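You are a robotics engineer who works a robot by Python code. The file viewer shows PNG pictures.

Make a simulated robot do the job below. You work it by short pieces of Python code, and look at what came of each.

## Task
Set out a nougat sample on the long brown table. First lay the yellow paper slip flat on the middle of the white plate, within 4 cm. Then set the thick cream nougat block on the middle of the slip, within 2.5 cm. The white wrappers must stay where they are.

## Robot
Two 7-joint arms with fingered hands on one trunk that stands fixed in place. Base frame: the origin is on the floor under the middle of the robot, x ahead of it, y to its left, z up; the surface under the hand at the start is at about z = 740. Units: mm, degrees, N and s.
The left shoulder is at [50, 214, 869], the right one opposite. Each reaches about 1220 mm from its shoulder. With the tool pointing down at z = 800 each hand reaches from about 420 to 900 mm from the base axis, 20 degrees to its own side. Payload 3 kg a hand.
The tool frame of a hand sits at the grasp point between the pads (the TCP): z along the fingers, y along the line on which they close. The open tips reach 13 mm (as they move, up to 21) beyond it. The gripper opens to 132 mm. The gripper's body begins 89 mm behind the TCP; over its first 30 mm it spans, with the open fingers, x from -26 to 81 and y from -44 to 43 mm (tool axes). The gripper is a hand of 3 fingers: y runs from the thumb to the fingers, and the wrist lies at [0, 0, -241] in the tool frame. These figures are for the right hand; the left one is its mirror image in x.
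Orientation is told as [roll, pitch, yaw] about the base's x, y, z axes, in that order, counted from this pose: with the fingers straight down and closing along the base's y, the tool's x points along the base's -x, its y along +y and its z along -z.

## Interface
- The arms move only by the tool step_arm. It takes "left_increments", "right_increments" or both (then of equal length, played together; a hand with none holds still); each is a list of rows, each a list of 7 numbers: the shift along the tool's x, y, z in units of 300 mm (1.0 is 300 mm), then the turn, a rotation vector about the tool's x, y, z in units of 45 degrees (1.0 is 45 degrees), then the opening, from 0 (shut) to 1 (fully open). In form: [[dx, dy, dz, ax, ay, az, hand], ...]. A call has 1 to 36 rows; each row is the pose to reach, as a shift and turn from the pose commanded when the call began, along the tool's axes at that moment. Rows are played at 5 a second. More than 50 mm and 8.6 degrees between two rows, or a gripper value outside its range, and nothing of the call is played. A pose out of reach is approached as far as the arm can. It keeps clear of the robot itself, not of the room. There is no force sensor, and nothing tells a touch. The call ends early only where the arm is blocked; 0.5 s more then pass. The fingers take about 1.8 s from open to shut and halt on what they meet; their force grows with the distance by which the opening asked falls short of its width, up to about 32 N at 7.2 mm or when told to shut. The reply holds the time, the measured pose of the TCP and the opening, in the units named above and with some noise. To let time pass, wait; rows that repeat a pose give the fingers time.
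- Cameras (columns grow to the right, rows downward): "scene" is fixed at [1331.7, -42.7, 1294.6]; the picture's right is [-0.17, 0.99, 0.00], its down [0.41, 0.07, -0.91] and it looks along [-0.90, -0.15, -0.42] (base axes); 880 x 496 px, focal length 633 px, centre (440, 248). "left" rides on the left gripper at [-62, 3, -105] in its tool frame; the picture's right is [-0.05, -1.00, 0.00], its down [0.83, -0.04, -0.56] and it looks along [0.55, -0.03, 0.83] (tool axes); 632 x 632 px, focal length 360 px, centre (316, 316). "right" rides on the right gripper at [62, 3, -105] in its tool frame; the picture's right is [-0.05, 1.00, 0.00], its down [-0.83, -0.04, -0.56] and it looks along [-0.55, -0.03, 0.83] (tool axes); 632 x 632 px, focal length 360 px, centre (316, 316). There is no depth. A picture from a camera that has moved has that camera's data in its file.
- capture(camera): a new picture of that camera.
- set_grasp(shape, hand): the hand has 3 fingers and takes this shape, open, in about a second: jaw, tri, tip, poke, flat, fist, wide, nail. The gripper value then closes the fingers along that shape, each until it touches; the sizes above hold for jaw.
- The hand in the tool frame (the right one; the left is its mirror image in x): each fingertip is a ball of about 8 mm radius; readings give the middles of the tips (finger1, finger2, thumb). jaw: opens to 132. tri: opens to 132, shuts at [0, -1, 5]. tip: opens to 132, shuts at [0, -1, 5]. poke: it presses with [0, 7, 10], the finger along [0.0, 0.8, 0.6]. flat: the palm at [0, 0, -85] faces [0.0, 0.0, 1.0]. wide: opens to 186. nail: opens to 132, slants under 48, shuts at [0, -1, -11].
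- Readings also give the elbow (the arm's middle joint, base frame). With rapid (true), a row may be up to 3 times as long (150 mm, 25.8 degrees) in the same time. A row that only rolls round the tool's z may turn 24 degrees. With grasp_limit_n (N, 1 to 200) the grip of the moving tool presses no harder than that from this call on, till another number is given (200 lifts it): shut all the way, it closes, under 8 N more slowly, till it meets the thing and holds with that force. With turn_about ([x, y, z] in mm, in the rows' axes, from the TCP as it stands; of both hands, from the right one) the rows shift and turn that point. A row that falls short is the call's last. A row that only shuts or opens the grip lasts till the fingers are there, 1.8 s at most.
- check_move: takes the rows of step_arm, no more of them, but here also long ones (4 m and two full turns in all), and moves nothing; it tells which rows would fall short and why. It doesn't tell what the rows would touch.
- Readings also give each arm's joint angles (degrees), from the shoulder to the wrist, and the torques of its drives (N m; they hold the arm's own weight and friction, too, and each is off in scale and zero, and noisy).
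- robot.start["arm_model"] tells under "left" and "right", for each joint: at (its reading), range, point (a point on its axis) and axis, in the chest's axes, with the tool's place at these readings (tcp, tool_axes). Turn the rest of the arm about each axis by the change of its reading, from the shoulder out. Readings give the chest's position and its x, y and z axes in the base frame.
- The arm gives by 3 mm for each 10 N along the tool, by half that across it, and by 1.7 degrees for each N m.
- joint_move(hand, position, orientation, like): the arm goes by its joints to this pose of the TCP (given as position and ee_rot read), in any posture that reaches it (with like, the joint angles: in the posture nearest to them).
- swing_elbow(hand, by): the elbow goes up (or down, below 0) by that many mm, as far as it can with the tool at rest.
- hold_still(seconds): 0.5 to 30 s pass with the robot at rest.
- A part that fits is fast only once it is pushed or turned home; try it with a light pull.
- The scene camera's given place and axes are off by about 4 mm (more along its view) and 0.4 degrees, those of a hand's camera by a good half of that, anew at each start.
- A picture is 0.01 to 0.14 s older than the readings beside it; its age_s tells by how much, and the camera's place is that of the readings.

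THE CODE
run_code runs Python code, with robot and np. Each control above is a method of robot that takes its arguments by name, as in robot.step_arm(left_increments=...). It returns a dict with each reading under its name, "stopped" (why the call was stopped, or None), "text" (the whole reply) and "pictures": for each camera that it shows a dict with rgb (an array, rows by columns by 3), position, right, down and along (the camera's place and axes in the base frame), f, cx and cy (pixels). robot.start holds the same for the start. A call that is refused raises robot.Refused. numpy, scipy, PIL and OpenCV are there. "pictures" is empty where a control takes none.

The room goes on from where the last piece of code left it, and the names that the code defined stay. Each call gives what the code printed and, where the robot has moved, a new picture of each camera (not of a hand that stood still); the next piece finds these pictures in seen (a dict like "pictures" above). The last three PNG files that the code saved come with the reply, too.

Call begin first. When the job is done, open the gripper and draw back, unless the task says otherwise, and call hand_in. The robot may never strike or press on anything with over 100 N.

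Request:
begin()

```text
The code runs in /workdir/runs/start0.
time: 0.0
left_position: [580.3, 245.4, 1024.5]
left_ee_rot: [0.0, 0.0, -5.2]
left_width: 131.8
left_shape: jaw
left_fingertips: [[-11.8, 73.3, 4.8], [11.8, 73.9, 4.6], [-0.5, -75.3, 3.8]]
left_joint angles: [1.5, 7.0, 1.8, 20.6, -3.4, 25.5, 82.9]
left_joint torques: [0.61, -11.73, -2.31, -3.02, -0.15, -0.08, 0.05]
left_elbow: [354.8, 241.9, 1412.9]
right_position: [574.3, -353.0, 1016.8]
right_ee_rot: [0.1, -0.1, -5.2]
right_width: 131.8
right_shape: jaw
right_fingertips: [[11.9, 73.8, 4.9], [-12.3, 74.4, 5.2], [-0.1, -75.3, 3.8]]
right_joint angles: [12.0, 7.7, 2.4, 20.2, -4.5, 25.4, -97.6]
right_joint torques: [-0.55, -15.88, -1.76, -3.63, -0.13, -0.17, -0.08]
right_elbow: [353.2, -300.8, 1404.8]
chest position: [-0.6, 0.9, 953.9]
chest axes: [[1.0, 0.0, 0.0], [0.0, 1.0, 0.0], [0.0, 0.0, 1.0]]
at 0 s; pictures: scene, right, left
```

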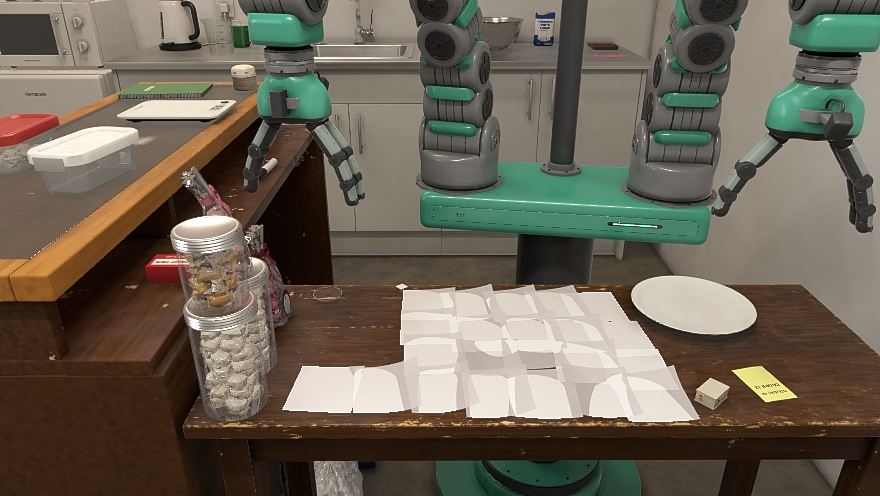

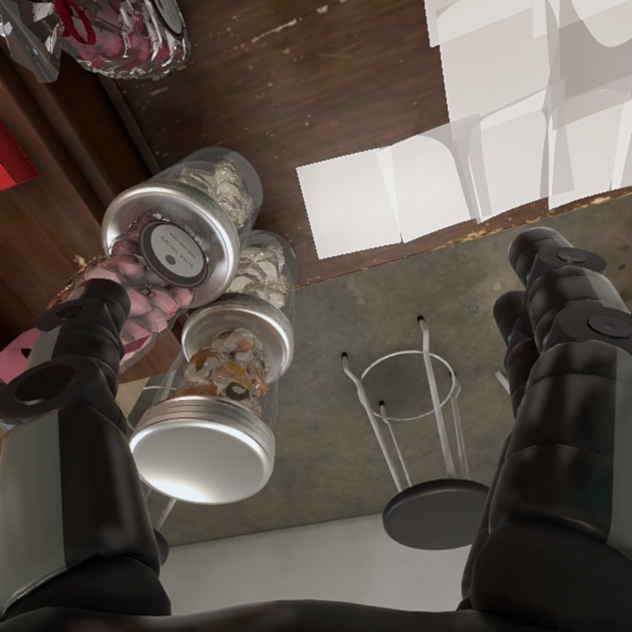

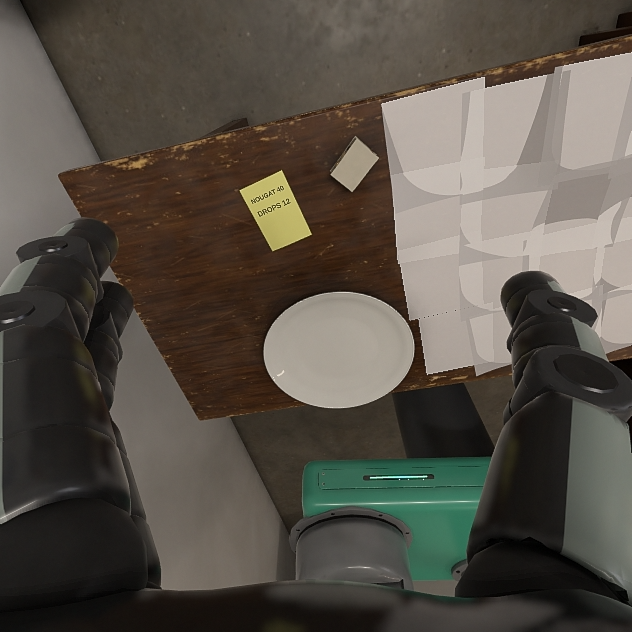

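```python
import numpy as np, cv2
from PIL import Image
np.set_printoptions(precision=3, suppress=True)
S=robot.start
print(S.keys())
for k,v in S['pictures'].items():
    print(k,{a:b for a,b in v.items() if a!='rgb'})
print(S['arm_model'])
def crop(p,box,scale,name):
    im=Image.fromarray(p['rgb']).crop(box)
    im=im.resize((im.width*scale,im.height*scale),Image.BICUBIC)
    im.save(name)
crop(S['pictures']['scene'],(600,260,880,450),4,'a.png')
crop(S['pictures']['left'],(220,110,440,420),4,'b.png')
```

```text
dict_keys(['stopped', 'text', 'time', 'left_position', 'left_ee_rot', 'left_width', 'left_shape', 'left_fingertips', 'left_joint angles', 'left_joint torques', 'left_elbow', 'right_position', 'right_ee_rot', 'right_width', 'right_shape', 'right_fingertips', 'right_joint angles', 'right_joint torques', 'right_elbow', 'chest position', 'chest axes', 'pictures', 'arm_model'])
scene {'position': array([1331.7,  -42.7, 1294.6]), 'right': array([-0.167,  0.986,  0.   ]), 'down': array([ 0.41 ,  0.069, -0.909]), 'along': array([-0.897, -0.151, -0.416]), 'f': 633.4, 'cx': 440.0, 'cy': 248.0, 'age_s': 0.017}
right {'position': array([ 512.9, -342.7, 1122.6]), 'right': array([0.143, 0.99 , 0.001]), 'down': array([ 0.824, -0.12 ,  0.555]), 'along': array([ 0.549, -0.078, -0.832]), 'f': 359.9, 'cx': 316.0, 'cy': 316.0, 'age_s': 0.031}
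left {'position': array([ 641.6,  244.5, 1128.6]), 'right': array([-0.039, -0.999,  0.001]), 'down': array([-0.831,  0.033,  0.555]), 'along': array([-0.555,  0.021, -0.832]), 'f': 359.9, 'cx': 316.0, 'cy': 316.0, 'age_s': 0.04}
{'left': {'at': [1.47, 7.04, 1.78, 20.62, -3.42, 25.46, 82.85], 'range': [[-141.0, 141.0], [-24.0, 37.0], [-36.0, 36.0], [-17.0, 37.0], [-164.0, 164.0], [-39.0, 39.0], [-172.0, 172.0]], 'point': [[50.0, 213.8, -85.0], [77.7, 214.5, 148.7], [132.2, 218.2, 290.0], [351.6, 238.7, 461.2], [425.2, 241.2, 443.4], [580.1, 246.5, 311.8], [580.1, 246.5, 251.8]], 'axis': [[0.0, 0.0, 1.0], [-0.0772, 2.999, 0.0], [-1.8652, -0.048, 0.7203], [-0.1921, 3.9887, -0.2316], [-0.9713, -0.0331, 0.2354], [-0.1022, 2.9983, 0.0], [-0.0001, 0.0, 1.0]], 'slides': [False, False, False, False, False, False, False], 'tcp': [580.1, 246.5, 70.4], 'tool_axes': [[-0.9959, 0.0906, -0.0001], [0.0906, 0.9959, 0.0], [0.0001, 0.0, -1.0]]}, 'right': {'at': [11.98, 7.68, 2.4, 20.15, -4.54, 25.43, -97.59], 'range': [[-141.0, 141.0], [-24.0, 37.0], [-36.0, 36.0], [-17.0, 37.0], [-164.0, 164.0], [-39.0, 39.0], [-172.0, 172.0]], 'point': [[50.0, -213.7, -85.0], [79.6, -220.0, 148.1], [136.9, -235.4, 287.5], [352.0, -301.7, 454.2], [423.8, -318.0, 436.2], [574.9, -352.3, 304.5], [574.9, -352.3, 244.5]], 'axis': [[0.0, 0.0, -1.0], [0.6226, 2.9347, 0.0], [1.8003, -0.3819, -0.7831], [0.9553, 3.8721, 0.3077], [0.9475, -0.2149, -0.2368], [0.6637, 2.9257, 0.0], [0.0001, 0.0, -1.0]], 'slides': [False, False, False, False, False, False, False], 'tcp': [574.9, -352.3, 63.2], 'tool_axes': [[-0.9959, 0.0905, -0.0001], [0.0905, 0.9959, 0.0], [0.0001, 0.0, -1.0]]}}
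at 0 s; pictures: a.png, b.png
```

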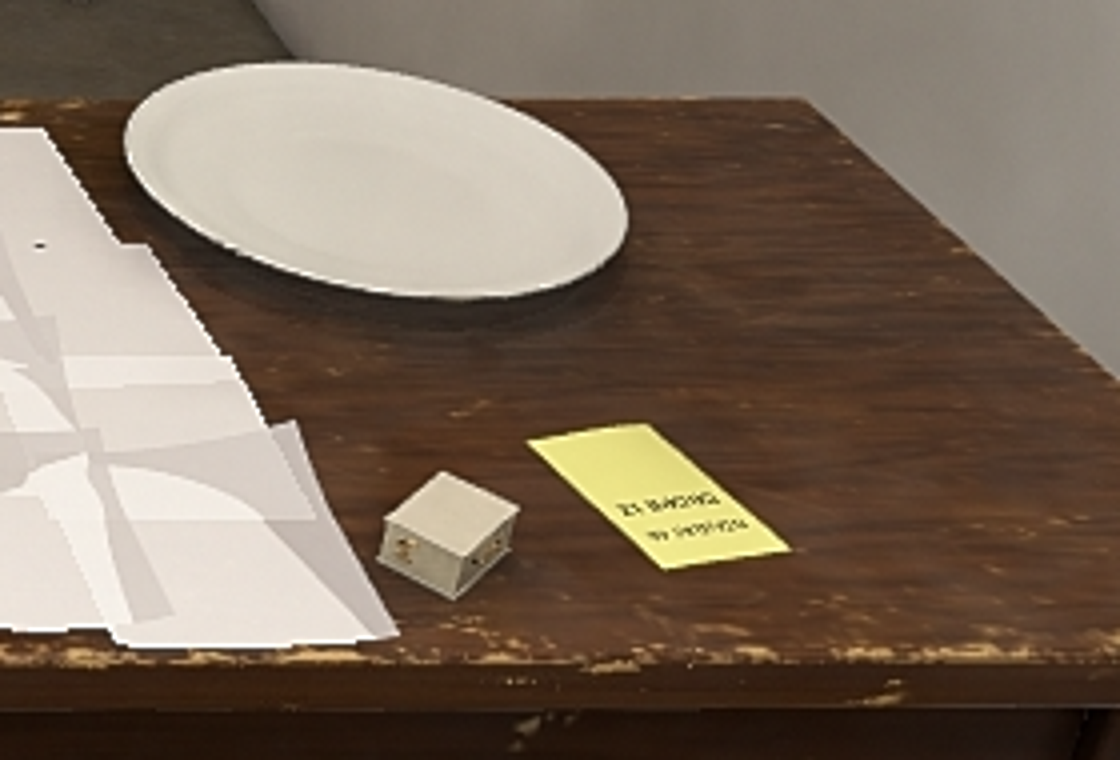

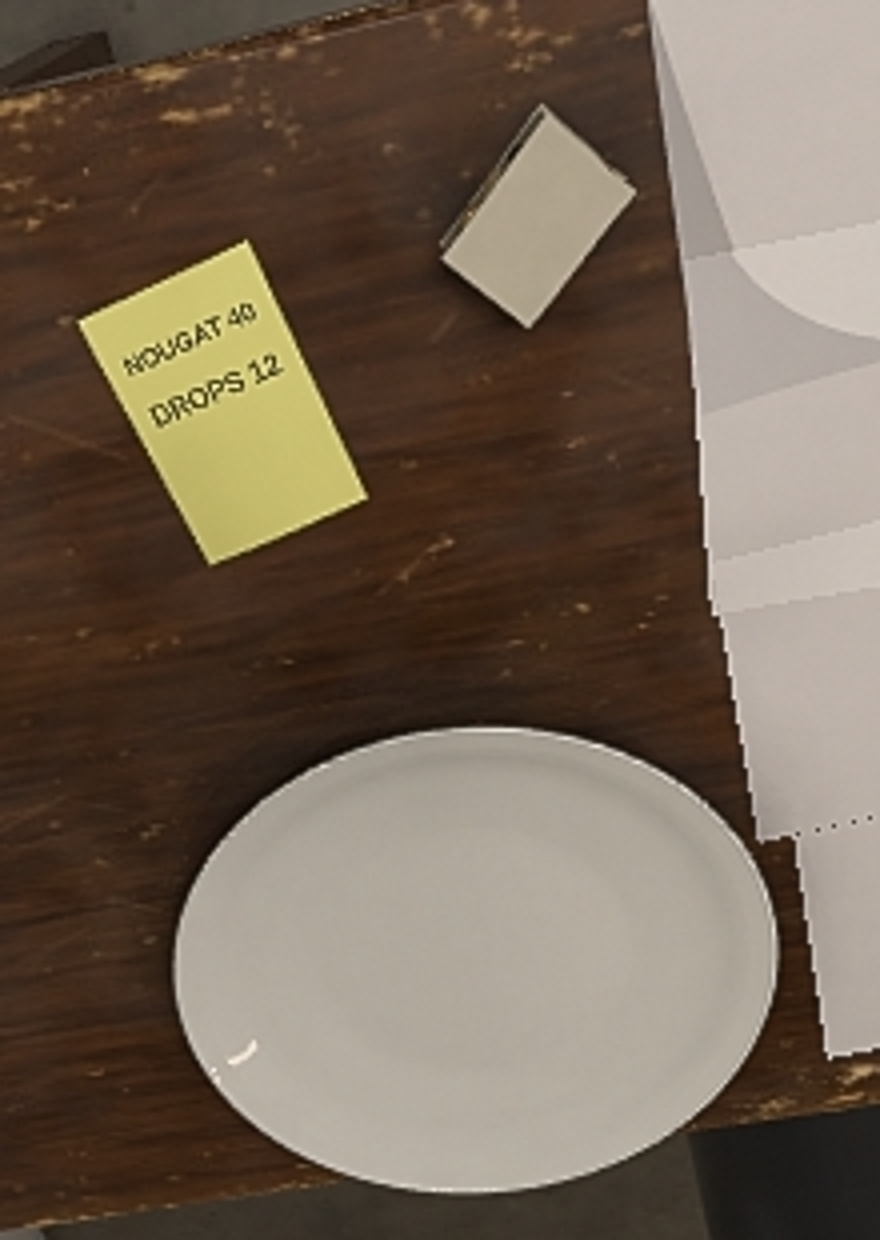

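```python
from scipy.spatial.transform import Rotation as Rot
def ray(p,u,v):
    d=np.array(p['along'])+(u-p['cx'])/p['f']*np.array(p['right'])+(v-p['cy'])/p['f']*np.array(p['down'])
    return np.array(p['position']),d/np.linalg.norm(d)
def onz(p,u,v,z):
    o,d=ray(p,u,v); return o+d*(z-o[2])/d[2]
def proj(p,X):
    r=np.array(X,float)-p['position']
    z=r@p['along']; return np.array([p['cx']+p['f']*(r@p['right'])/z,p['cy']+p['f']*(r@p['down'])/z])
def tri(obs):
    A=np.zeros((3,3));b=np.zeros(3);rs=[]
    for p,u,v in obs:
        o,d=ray(p,u,v);M=np.eye(3)-np.outer(d,d);A+=M;b+=M@o;rs.append((o,M))
    X=np.linalg.solve(A,b)
    return X,[round(float(np.linalg.norm(M@(X-o))),1) for o,M in rs]
sc=S['pictures']['scene'];lf=S['pictures']['left']
a=lambda x,y:(sc,600+x/4,260+y/4)
b=lambda x,y:(lf,220+x/4,110+y/4)
for n,A_,B_ in [('slip1',a(527,441),b(369,497)),('slip2',a(647,423),b(211,565)),('slip3',a(793,550),b(78,321)),('slip4',a(665,570),b(247,239)),
  ('blk1',a(443,472),b(529,328)),('blk2',a(521,508),b(442,258)),('blk3',a(463,558),b(545,111)),('blk4',a(384,519),b(637,190)),('wrap',a(399,635),(lf,382,103)),('tcorner',a(803,98),(lf,201,419))]:
    print(n,tri([A_,B_]), onz(*A_,740), onz(*B_,740))
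for uv in [(58,174),(200,141),(382,97),(620,40),(201,419),(480,375)]:
    print(uv,onz(lf,*uv,740))
for uv in [(186,430),(500,427),(700,425),(875,425)]:
    print(uv,onz(sc,*uv,740))
```

```text
slip1 (array([492.805, 254.086, 739.687]), [0.3, 0.3]) [493.089 253.661 740.   ] [493.067 254.358 740.   ]
slip2 (array([474.404, 300.718, 740.45 ]), [0.3, 0.3]) [473.583 300.744 740.   ] [474.324 301.04  740.   ]
slip3 (array([544.36 , 329.079, 739.405]), [0.3, 0.3]) [545.257 328.946 740.   ] [544.421 328.699 740.   ]
slip4 (array([562.82 , 282.495, 738.976]), [0.0, 0.0]) [564.245 281.917 740.   ] [563.018 282.375 740.   ]
blk1 (array([542.177, 211.354, 756.221]), [0.2, 0.2]) [518.278 218.88  740.   ] [537.922 210.057 740.   ]
blk2 (array([560.058, 233.125, 756.741]), [0.1, 0.1]) [535.985 241.628 740.   ] [556.429 232.702 740.   ]
blk3 (array([591.498, 208.016, 756.128]), [0.6, 0.6]) [568.956 215.006 740.   ] [589.597 207.011 740.   ]
blk4 (array([573.535, 185.783, 756.05 ]), [0.3, 0.3]) [550.717 192.348 740.   ] [570.746 183.54  740.   ]
wrap (array([618.071, 184.095, 742.495]), [0.0, 0.0]) [614.833 185.103 740.   ] [617.928 183.724 740.   ]
tcorner (array([197.082, 443.309, 745.585]), [0.6, 0.6]) [185.379 447.666 740.   ] [190.79  446.787 740.   ]
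(58, 174) [567.984 512.428 740.   ]
(200, 141) [592.759 359.969 740.   ]
(382, 97) [622.718 184.022 740.   ]
(620, 40) [656.662 -17.681 740.   ]
(201, 419) [190.79  446.787 740.   ]
(480, 375) [269.168  19.509 740.   ]
(186, 430) [ 748.56  -474.275  740.   ]
(500, 427) [675.157 -74.444 740.   ]
(700, 425) [627.728 182.94  740.   ]
(875, 425) [589.629 408.429 740.   ]
at 0 s; pictures: none, as the robot has not moved
```

```python
for uv in [(30,5),(100,158),(232,418),(288,528)]:
    print('wall',uv,onz(lf,*uv,0))
R0=np.diag([-1.,1,-1])
def RPY(r,p,y): return Rot.from_euler('xyz',[r,p,y],degrees=True).as_matrix()@R0
def toRPY(R): return Rot.from_matrix(R@R0.T).as_euler('xyz',degrees=True)
cmd={h:{'p':np.array(S[h+'_position'],float),'R':RPY(*S[h+'_ee_rot']),'g':1.0} for h in ('left','right')}
cmd['left']['p']=np.array([580.1,245.6,1024.4])
last=S
def mkrows(h,wps,step=25,astep=6):
    c=cmd[h];p0,R_0=c['p'],c['R'];rows=[];pp,RR,gg=p0,R_0,c['g']
    for w in wps:
        p=np.array(w.get('p',pp),float);R=w.get('R',RR);g=w.get('g',gg)
        rv=Rot.from_matrix(RR.T@R).as_rotvec()
        n=max(1,int(np.ceil(np.linalg.norm(p-pp)/w.get('step',step))),int(np.ceil(np.degrees(np.linalg.norm(rv))/w.get('astep',astep))),w.get('n',1))
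        for i in range(1,n+1):
            t=i/n;pi=pp+(p-pp)*t;Ri=RR@Rot.from_rotvec(rv*t).as_matrix()
            rows.append(list(R_0.T@(pi-p0)/300)+list(np.degrees(Rot.from_matrix(R_0.T@Ri).as_rotvec())/45)+[float(gg+(g-gg)*t)])
        pp,RR,gg=p,R,g
    return [[float(x) for x in r] for r in rows],pp,RR,gg
def show(r,h='left'):
    print('t',r['time'],'stopped',r['stopped'],'pos',r[h+'_position'],'rot',r[h+'_ee_rot'],'w',r[h+'_width'])
    print('  cmd',cmd[h]['p'],toRPY(cmd[h]['R']),round(cmd[h]['g'],3),'tips',r[h+'_fingertips'])
    print('  q',r[h+'_joint angles'],'tau',r[h+'_joint torques'],'elbow',r[h+'_elbow'])
def go(wps,h='left',step=25,astep=6,quiet=False,**kw):
    global last
    if isinstance(wps,dict): wps=[wps]
    rows,p,R,g=mkrows(h,wps,step,astep)
    assert len(rows)<=36,len(rows)
    r=robot.step_arm(**{h+'_increments':rows},**kw)
    cmd[h].update(p=p,R=R,g=g);last=r
    if r['stopped']: print('STOPPED',r['text'])
    if not quiet: show(r,h)
    return r
def chk(wps,h='left',step=200,astep=40):
    if isinstance(wps,dict): wps=[wps]
    rows,p,R,g=mkrows(h,wps,step,astep)
    r=robot.check_move(**{h+'_increments':rows});return r['text']
r=go({'p':[530,292,860],'R':RPY(0,0,22)})
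print(r['text'])
r=robot.set_grasp(shape='tip',hand='left');show(r)
```

```text
wall (30, 5) [808.58  921.407   0.   ]
wall (100, 158) [466.624 880.929   0.   ]
wall (232, 418) [-666.595  686.455    0.   ]
wall (288, 528) [-1689.275   510.002     0.   ]
t 2.0 stopped None pos [532.1, 293.0, 859.7] rot [0.2, 0.0, 22.0] w 131.8
  cmd [530. 292. 860.] [ 0.  0. 22.] 1.0 tips [[-11.8, 73.3, 4.8], [11.8, 73.9, 4.6], [-0.5, -75.3, 3.8]]
  q [10.1, 8.2, -1.4, 27.9, 3.6, 14.6, 100.5] tau [0.32, -12.55, -1.34, -2.6, -0.02, 0.03, 0.17] elbow [382.2, 258.5, 1343.0]
time: 2.0
left_position: [532.1, 293.0, 859.7]
left_ee_rot: [0.2, 0.0, 22.0]
left_width: 131.8
left_shape: jaw
left_fingertips: [[-11.8, 73.3, 4.8], [11.8, 73.9, 4.6], [-0.5, -75.3, 3.8]]
left_joint angles: [10.1, 8.2, -1.4, 27.9, 3.6, 14.6, 100.5]
left_joint torques: [0.32, -12.55, -1.34, -2.6, -0.02, 0.03, 0.17]
left_elbow: [382.2, 258.5, 1343.0]
right_position: [574.3, -353.0, 1016.8]
right_ee_rot: [0.1, -0.1, -5.2]
right_width: 131.8
right_shape: jaw
right_fingertips: [[11.9, 73.8, 4.9], [-12.3, 74.4, 5.2], [-0.1, -75.3, 3.8]]
right_joint angles: [12.0, 7.7, 2.4, 20.2, -4.5, 25.4, -97.6]
right_joint torques: [-0.55, -15.91, -1.61, -3.31, -0.1, -0.08, -0.04]
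right_elbow: [353.2, -300.8, 1404.8]
left joints allow a turn about the tool's z of: [310.0, -100.0]
chest position: [-0.6, 0.9, 953.9]
chest axes: [[1.0, -0.0001, 0.0], [0.0001, 1.0, 0.0], [0.0, 0.0, 1.0]]
t 2.9 stopped None pos [532.0, 292.8, 860.2] rot [0.2, -0.1, 22.0] w 131.8
  cmd [530. 292. 860.] [ 0.  0. 22.] 1.0 tips [[-11.8, 73.3, 4.8], [11.8, 73.9, 4.6], [-0.5, -75.3, 3.8]]
  q [10.1, 8.2, -1.5, 27.9, 3.6, 14.6, 100.6] tau [0.28, -11.62, -0.82, -1.84, -0.14, -0.12, 0.11] elbow [377.8, 261.1, 1344.8]
at 3 s; pictures: scene, left
```

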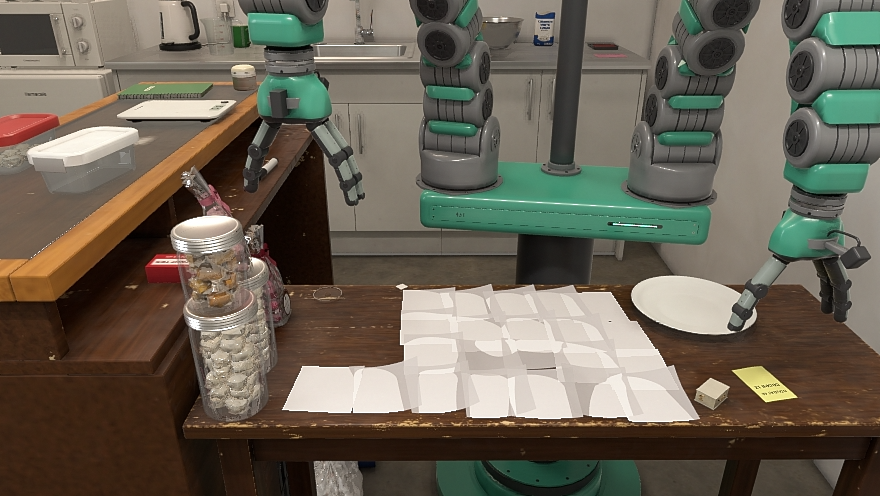

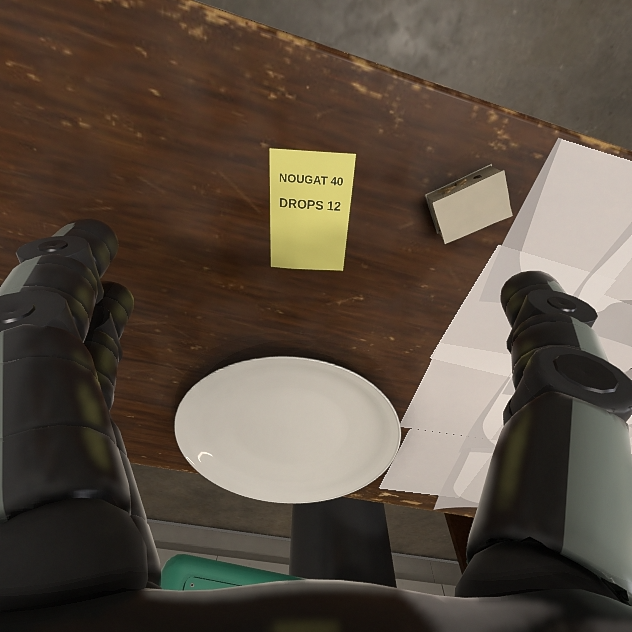

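```python
l2=seen['left']
crop(l2,(250,130,380,290),6,'a.png')
from scipy.optimize import least_squares
def plate_contour(p,seed,thr=None):
    g=cv2.GaussianBlur(p['rgb'],(3,3),0).astype(int)
    m=(g.min(2)>105).astype(np.uint8)
    m=cv2.morphologyEx(m,cv2.MORPH_OPEN,np.ones((9,9),np.uint8))
    n,lab=cv2.connectedComponents(m)
    mm=(lab==lab[seed[1],seed[0]]).astype(np.uint8)
    c=max(cv2.findContours(mm,cv2.RETR_EXTERNAL,cv2.CHAIN_APPROX_NONE)[0],key=len)[:,0,:]+0.5
    return c
c1=plate_contour(lf,(340,350));c2=plate_contour(l2,(290,430));c3=plate_contour(sc,(695,305))
c2=c2[(c2[:,0]<385)&(c2[:,1]>350)&(c2[:,1]<505)]
c1=c1[(c1[:,0]<400)&(c1[:,1]>285)]
c3=c3[(c3[:,0]>640)&(c3[:,1]>270)&(c3[:,1]<340)]
print(len(c1),len(c2),len(c3))
def res(x):
    out=[]
    for p,c in ((lf,c1),(l2,c2),(sc,c3)):
        P=np.array([onz(p,u,v,x[2]) for u,v in c[::4]])
        out+=list(np.hypot(P[:,0]-x[0],P[:,1]-x[1])-x[3])
    return out
f=least_squares(res,[330,220,755,90],loss='soft_l1');print(f.x,np.std(f.fun))
for uv in [(270,148.5),(356,153.5),(343.5,270.5),(271,267)]: print(onz(l2,*uv,740))
for g in [0.5,0.3,0.15,0.0]:
    r=go({'g':g});
```

```text
312 478 467
[337.815 229.609 766.608  97.789] 56.9386046632428
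[546.403 329.092 740.   ]
[564.876 283.284 740.   ]
[495.553 255.425 740.   ]
[476.794 301.726 740.   ]
t 4.8 stopped None pos [532.1, 292.8, 860.2] rot [0.2, -0.1, 22.0] w 66.2
  cmd [530. 292. 860.] [ 0.  0. 22.] 0.5 tips [[-11.8, 39.6, 4.2], [11.8, 39.9, 5.1], [-0.2, -42.6, 3.8]]
  q [10.1, 8.2, -1.5, 27.9, 3.6, 14.6, 100.6] tau [0.33, -11.82, -1.18, -1.71, -0.05, -0.1, 0.06] elbow [377.8, 261.1, 1344.8]
t 6.2 stopped None pos [532.0, 292.8, 860.2] rot [0.2, -0.1, 22.0] w 37.7
  cmd [530. 292. 860.] [ 0.  0. 22.] 0.3 tips [[-12.0, 27.0, 4.7], [11.9, 26.9, 4.9], [0.2, -27.5, 4.4]]
  q [10.1, 8.2, -1.5, 27.9, 3.6, 14.6, 100.6] tau [0.49, -11.9, -0.98, -2.03, -0.08, -0.17, 0.08] elbow [377.8, 261.1, 1344.8]
t 7.5 stopped None pos [532.1, 292.8, 860.1] rot [0.2, -0.1, 22.0] w 19.9
  cmd [530. 292. 860.] [ 0.  0. 22.] 0.15 tips [[-12.6, 17.0, 4.7], [12.0, 16.7, 5.3], [0.6, -17.6, 3.6]]
  q [10.1, 8.2, -1.5, 27.9, 3.6, 14.6, 100.6] tau [0.65, -12.32, -1.01, -1.45, -0.16, -0.03, 0.11] elbow [377.8, 261.1, 1344.8]
t 8.9 stopped None pos [532.0, 292.8, 860.2] rot [0.2, -0.1, 22.0] w 0.1
  cmd [530. 292. 860.] [ 0.  0. 22.] 0.0 tips [[-12.7, 0.6, 3.6], [12.3, 0.6, 3.6], [-0.2, -3.1, 2.3]]
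  q [10.1, 8.2, -1.5, 27.9, 3.6, 14.6, 100.6] tau [0.54, -11.71, -1.48, -1.93, -0.09, -0.07, 0.02] elbow [377.8, 261.1, 1344.8]
at 9 s; pictures: scene, left, a.png
```

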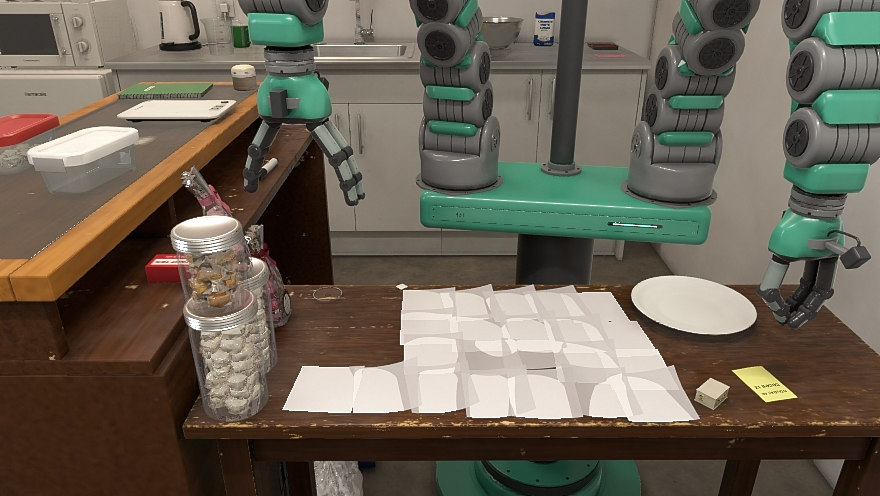

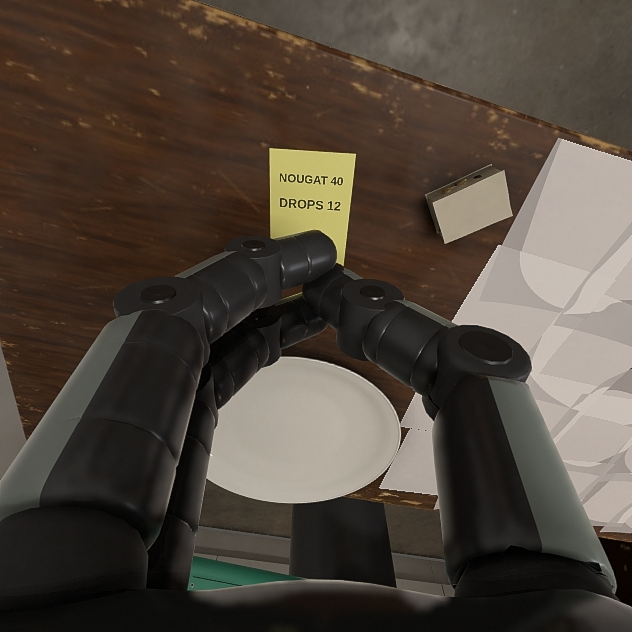

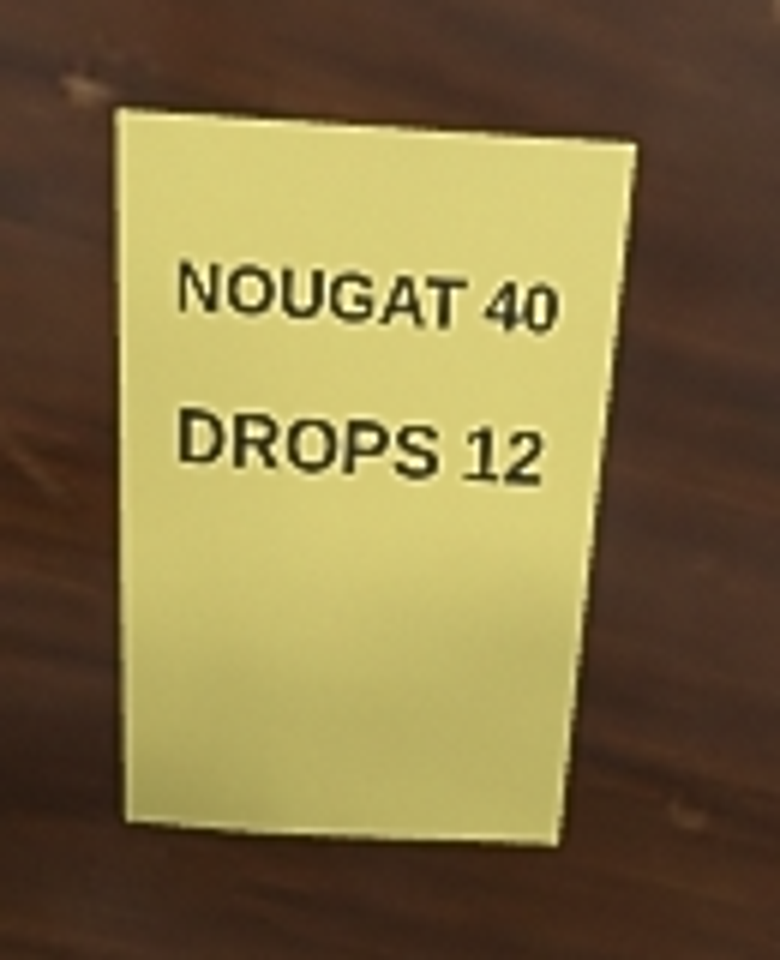

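```python
ims=[]
for shp in ['tri','jaw']:
    r=robot.set_grasp(shape=shp,hand='left');cmd['left']['g']=1.0
    for g in [0.3,0.1,0.03,0.0]:
        r=go({'g':g},quiet=True);print(shp,g,r['left_width'],r['left_fingertips'])
    p=robot.capture(camera='left')['pictures']['left'];q=robot.capture(camera='scene')['pictures']['scene']
    A=Image.fromarray(p['rgb']).crop((200,180,440,420)).resize((600,600),Image.BICUBIC)
    B=Image.fromarray(q['rgb']).crop((745,235,865,355)).resize((600,600),Image.BICUBIC)
    ims.append(np.hstack([A,B]))
Image.fromarray(np.vstack(ims)).save('a.png')
def res(x):
    out=[]
    for p,c in ((lf,c1),(l2,c2),(sc,c3)):
        P=np.array([onz(p,u,v,x[2]) for u,v in c[::4]])
        out+=list(np.hypot(P[:,0]-x[0],P[:,1]-x[1])-x[3])
    return out
f=least_squares(res,[338,229,760,98],loss='cauchy');print(f.x,np.median(np.abs(f.fun)))
```

```text
tri 0.3 37.6 [[-11.7, 25.8, 3.7], [12.3, 24.7, 4.9], [-0.4, -26.0, 3.0]]
tri 0.1 12.2 [[-12.0, 12.3, 4.5], [11.9, 12.9, 3.9], [0.2, -13.4, 3.1]]
tri 0.03 4.6 [[-11.6, 9.4, 5.0], [12.1, 9.7, 5.3], [0.3, -10.9, 3.6]]
tri 0.0 0.0 [[-12.8, 1.2, 3.3], [12.0, 0.6, 2.3], [0.1, -1.1, 0.7]]
jaw 0.3 40.1 [[-11.6, 27.2, 5.5], [11.8, 26.6, 4.5], [0.7, -29.4, 3.7]]
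jaw 0.1 11.9 [[-12.1, 10.8, 3.5], [12.3, 10.0, 4.7], [-0.5, -10.4, 1.3]]
jaw 0.03 5.0 [[-12.0, 7.9, 4.1], [11.9, 7.6, 3.6], [-0.1, -9.4, 2.7]]
jaw 0.0 0.0 [[-12.0, 1.0, 3.2], [11.6, -0.2, 2.8], [0.0, 0.9, 0.5]]
[328.326 226.359 757.849  99.8  ] 1.2837626524224817
at 22 s; pictures: scene, a.png
```

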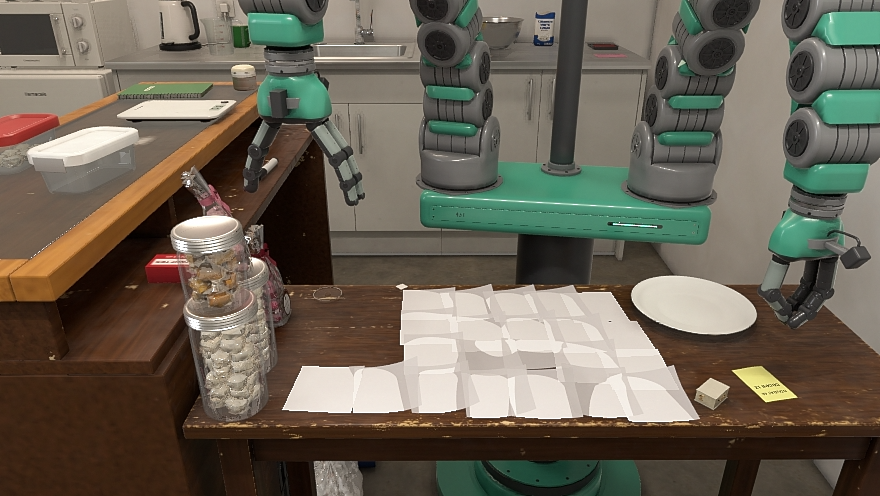

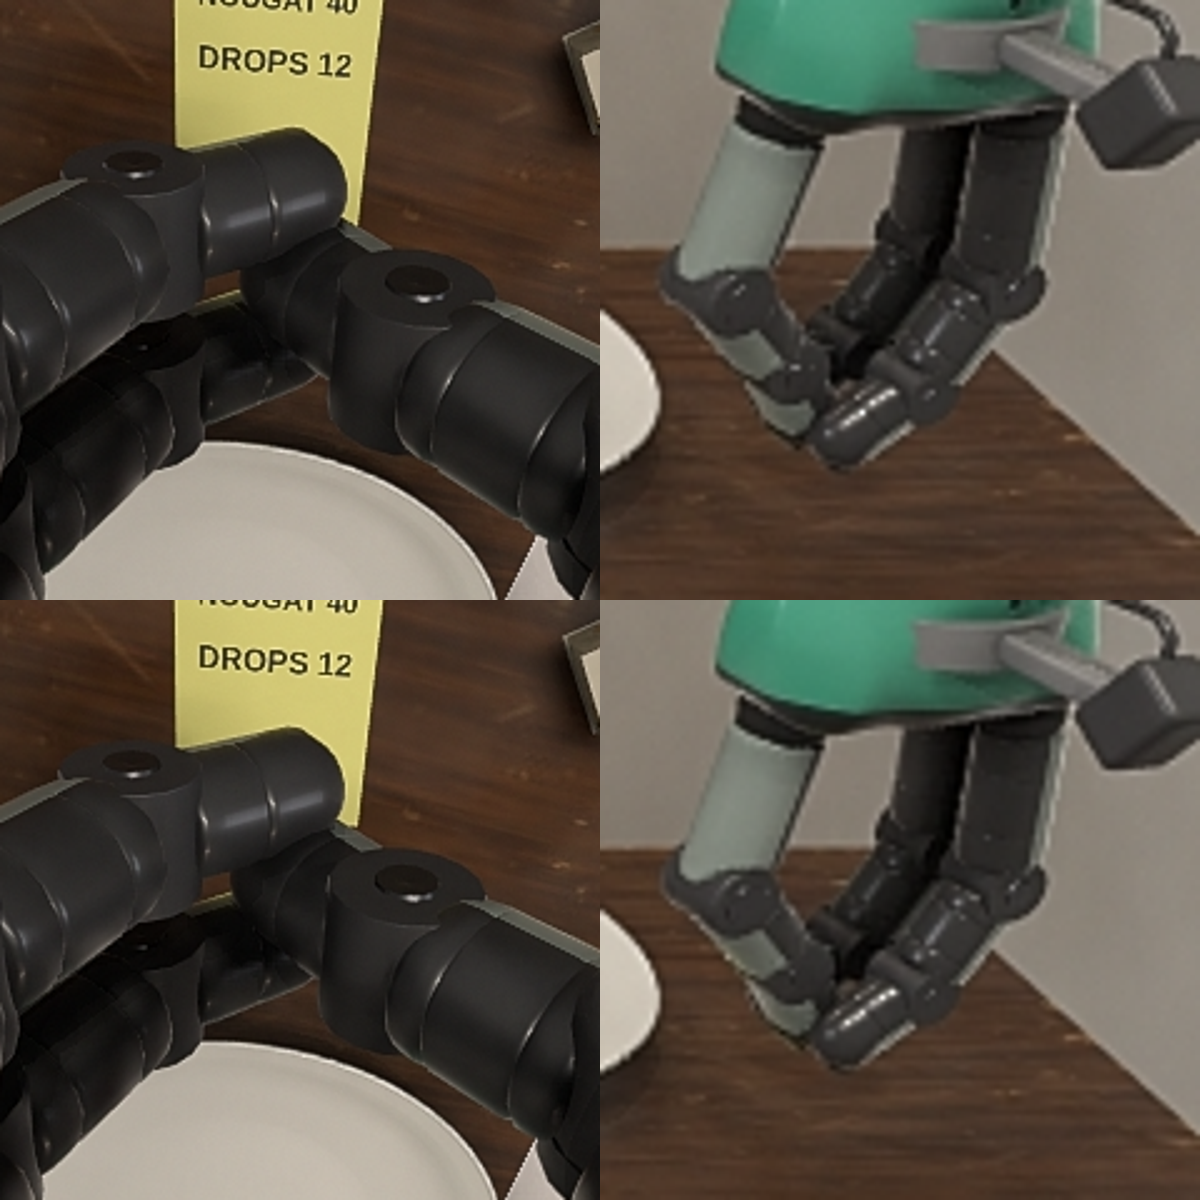

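```python
r=robot.set_grasp(shape='tip',hand='left');cmd['left']['g']=1.0
print(chk([{'p':[518.5,291.5,860],'R':RPY(0,0,-68)},{'p':[518.5,291.5,752]}]))
r=go([{'p':[518.5,291.5,840],'R':RPY(0,0,-68),'g':0.31},{'p':[518.5,291.5,775]}])
```

```text
every row is in reach
left fingertips at the last pose, as now bent (base frame): [[584.0, 306.0, 744.0], [576.0, 329.0, 744.0], [454.0, 266.0, 745.0]]
t 27.3 stopped None pos [517.8, 292.3, 775.1] rot [0.1, 0.0, -67.8] w 41.5
  cmd [518.5 291.5 775. ] [  0.   0. -68.] 0.31 tips [[-11.9, 27.8, 4.8], [12.4, 28.7, 5.1], [0.1, -29.3, 4.4]]
  q [4.8, 10.5, 9.9, 29.7, -32.7, 10.9, 35.2] tau [0.7, -11.9, -2.81, -1.8, -0.16, -0.14, 0.08] elbow [401.2, 318.0, 1278.3]
at 27 s; pictures: scene, left
```

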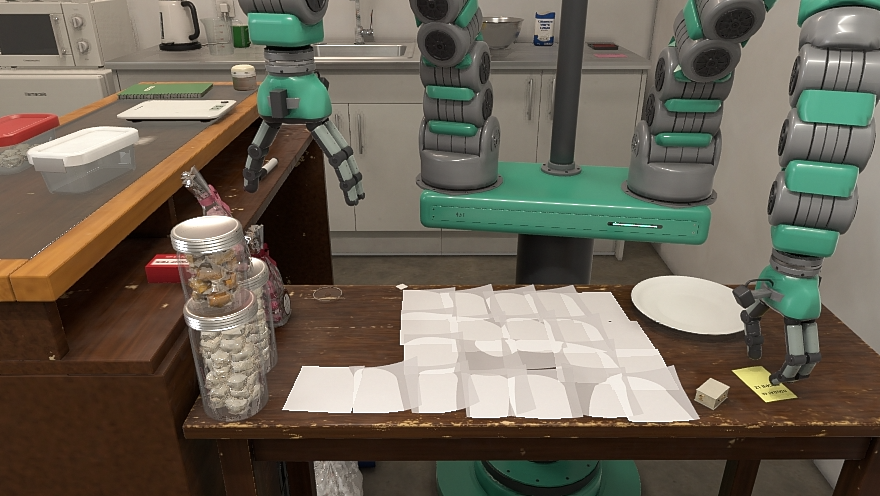

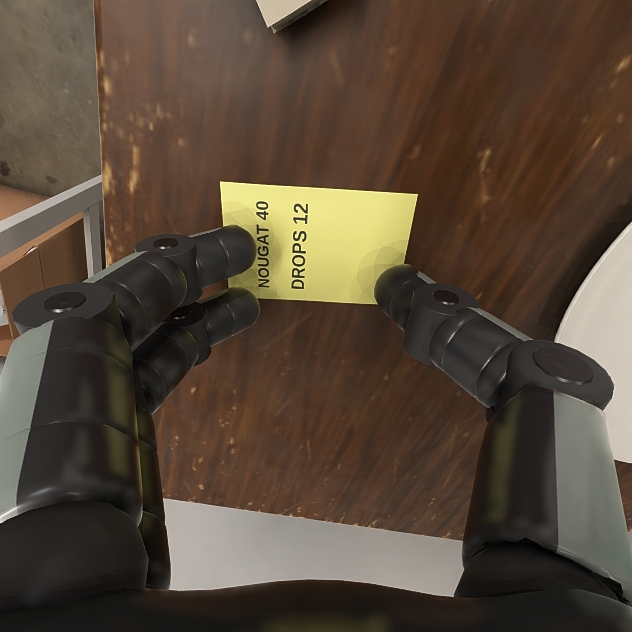

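```python
l3=seen['left']
cs2=[(270,148.5),(356,153.5),(343.5,270.5),(271,267)]
cs3=[(228.5,297.5),(220.3,181.5),(418,193.5),(403,306)]
for i in (1,2): print(tri([(l2,*cs2[i]),(l3,*cs3[i])]),onz(l3,*cs3[i],740))
def brief(r,h='left'):
    print('cmdz %.1f'%cmd[h]['p'][2],r[h+'_position'],r[h+'_ee_rot'],r[h+'_width'],r[h+'_fingertips'],r[h+'_joint torques'][:4],r['stopped'])
for z in [760,757,755,754,753,752]:
    r=go({'p':[519,291.3,z]},step=8,quiet=True);brief(r)
```

```text
(array([563.168, 282.812, 733.802]), [1.2, 1.2]) [561.325 281.335 740.   ]
(array([492.108, 254.116, 735.292]), [1.4, 1.4]) [492.372 253.751 740.   ]
cmdz 760.0 [519.0, 292.3, 760.5] [0.0, 0.0, -67.8] 41.5 [[-11.9, 27.8, 4.8], [12.4, 28.7, 5.1], [0.1, -29.3, 4.4]] [1.01, -12.1, -2.8, -0.95] None
cmdz 757.0 [518.5, 292.7, 757.6] [0.1, 0.0, -67.8] 41.5 [[-11.9, 27.8, 4.8], [12.4, 28.7, 5.1], [0.1, -29.3, 4.4]] [1.09, -12.46, -2.32, -1.46] None
cmdz 755.0 [518.9, 293.3, 755.3] [0.1, 0.0, -67.8] 41.5 [[-11.9, 27.8, 4.8], [12.4, 28.7, 5.1], [0.1, -29.3, 4.4]] [0.55, -12.79, -2.76, -1.07] None
cmdz 754.0 [519.1, 293.3, 754.8] [0.1, 0.0, -67.8] 41.6 [[-11.9, 27.8, 4.8], [12.4, 28.7, 5.1], [0.1, -29.3, 4.4]] [0.96, -10.14, -2.28, 0.31] None
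cmdz 753.0 [518.5, 293.9, 754.0] [0.2, 0.0, -67.8] 41.4 [[-11.9, 27.8, 4.8], [12.4, 28.7, 5.1], [0.1, -29.3, 4.4]] [0.6, -9.27, -2.29, 0.69] None
cmdz 752.0 [520.1, 292.2, 754.2] [0.2, 0.1, -67.8] 41.7 [[-11.9, 27.8, 4.8], [12.4, 28.7, 5.1], [0.1, -29.3, 4.4]] [0.84, -5.02, -2.51, 2.93] None
at 31 s; pictures: scene, left
```

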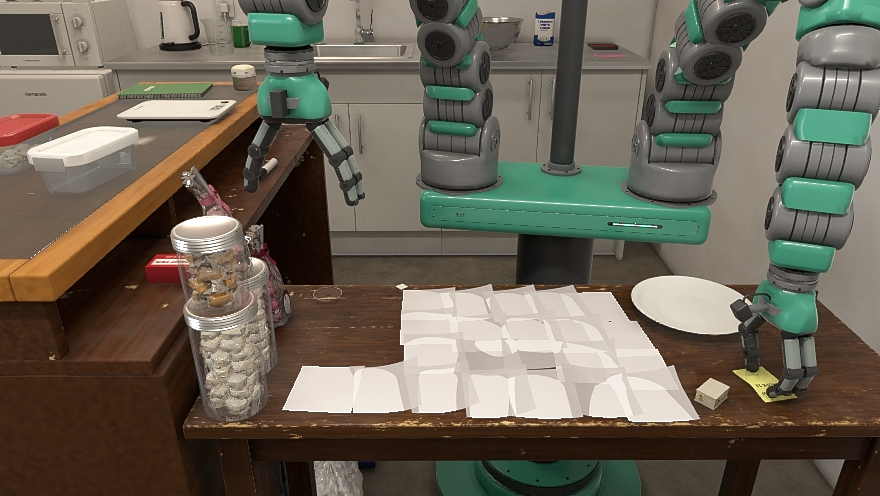

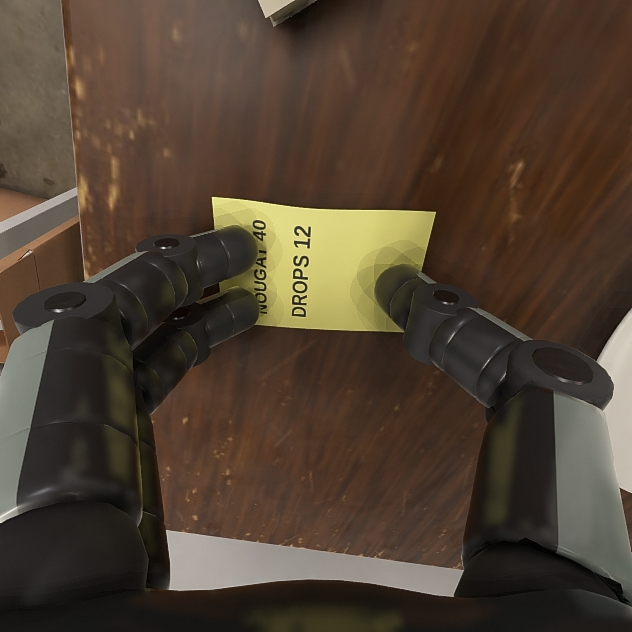

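```python
def pair(name='a.png',lbox=(170,150,470,390),sbox=(715,325,825,413)):
    p=robot.capture(camera='left')['pictures']['left'];q=robot.capture(camera='scene')['pictures']['scene']
    A=Image.fromarray(p['rgb']).crop(lbox).resize((750,600),Image.BICUBIC)
    B=Image.fromarray(q['rgb']).crop(sbox).resize((750,600),Image.BICUBIC)
    Image.fromarray(np.hstack([A,B])).save(name);return p,q
pair('a.png')
r=go({'p':[519,291.3,752.7]},quiet=True);brief(r)
r=go({'g':0.25,'n':4},quiet=True);brief(r)
pair('b.png');
```

```text
cmdz 752.7 [520.0, 292.1, 754.6] [0.1, 0.1, -67.9] 40.1 [[-11.9, 27.8, 4.8], [12.4, 28.7, 5.1], [0.1, -29.3, 4.4]] [0.5, -5.95, -2.8, 2.1] None
cmdz 752.7 [518.7, 293.3, 751.4] [0.0, 0.1, -67.7] 21.5 [[-11.7, 12.9, 2.8], [12.3, 12.9, 3.3], [0.3, -11.3, 0.1]] [0.35, -12.28, -2.48, -0.18] None
at 34 s; pictures: scene, left, a.png, b.png
```

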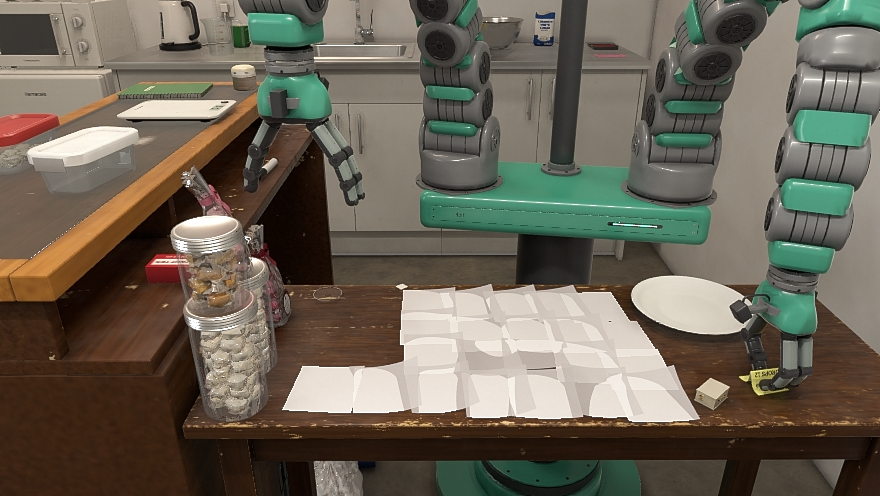

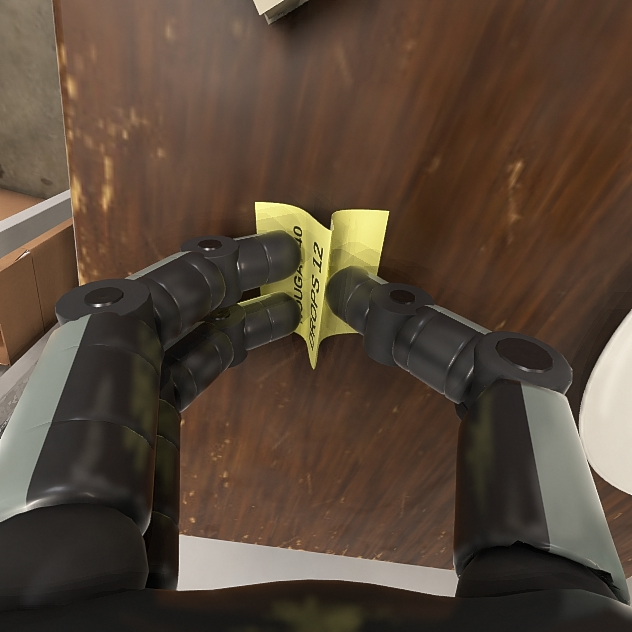

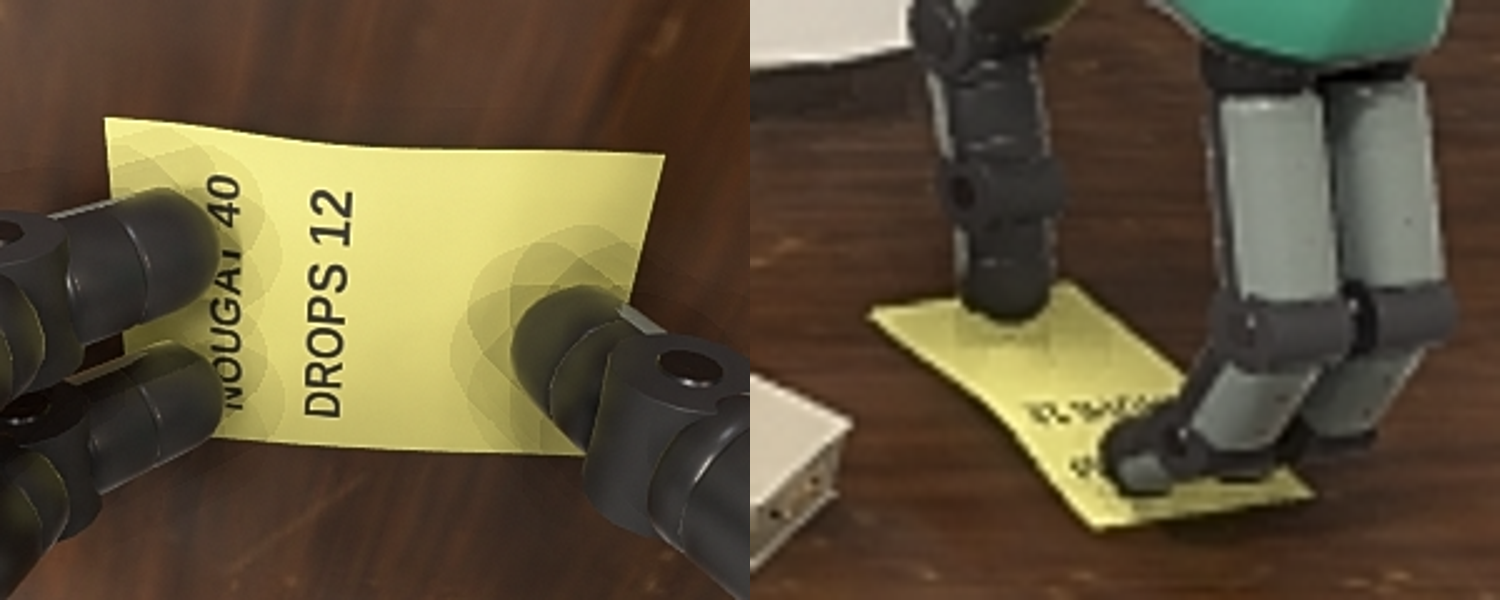

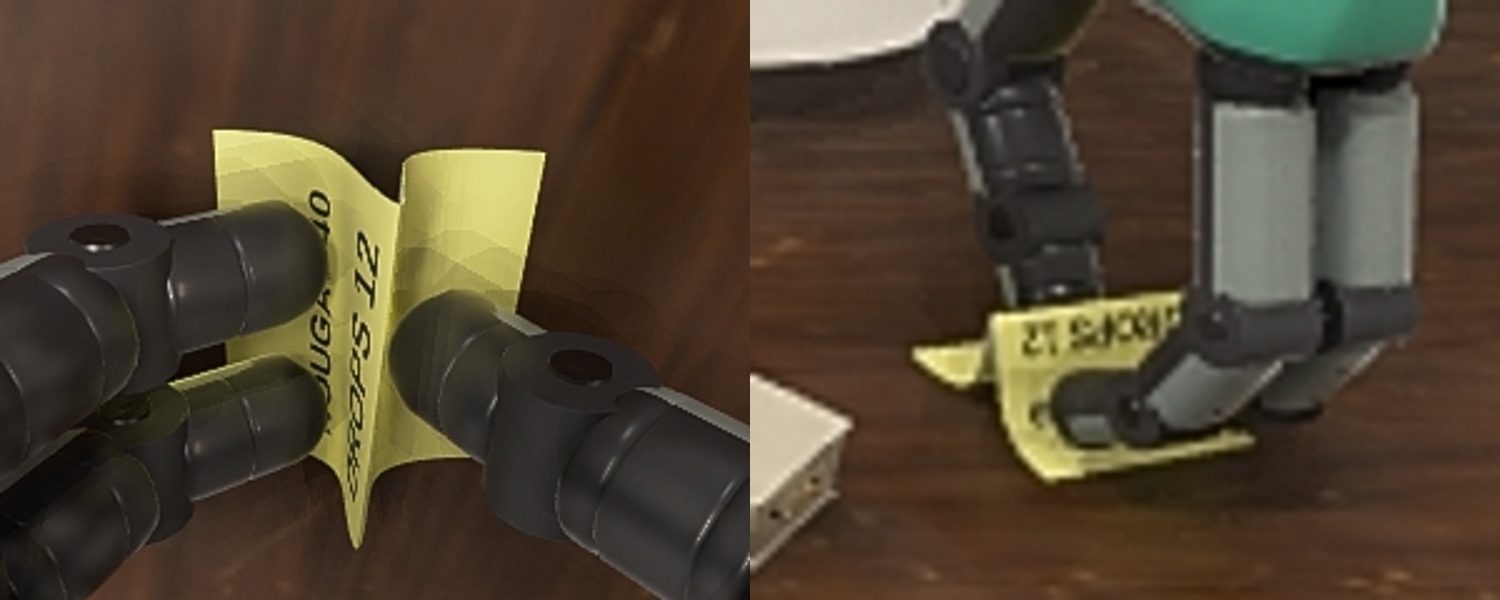

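```python
r=robot.hold_still(seconds=0.5);brief(r)
r=go({'g':0.09,'n':3},quiet=True,grasp_limit_n=3);brief(r)
pair('a.png');
```

```text
cmdz 752.7 [517.4, 292.5, 753.2] [0.0, 0.1, -67.7] 17.7 [[-11.8, 13.7, 3.6], [11.3, 13.9, 3.4], [-0.1, -16.1, 3.3]] [0.58, -8.63, -2.49, 1.12] None
cmdz 752.7 [517.3, 292.5, 753.6] [0.0, 0.1, -67.7] 18.7 [[-11.9, 16.1, 4.8], [12.3, 16.1, 5.0], [0.5, -17.5, 3.7]] [0.49, -7.77, -2.1, 1.15] None
at 36 s; pictures: scene, a.png
```

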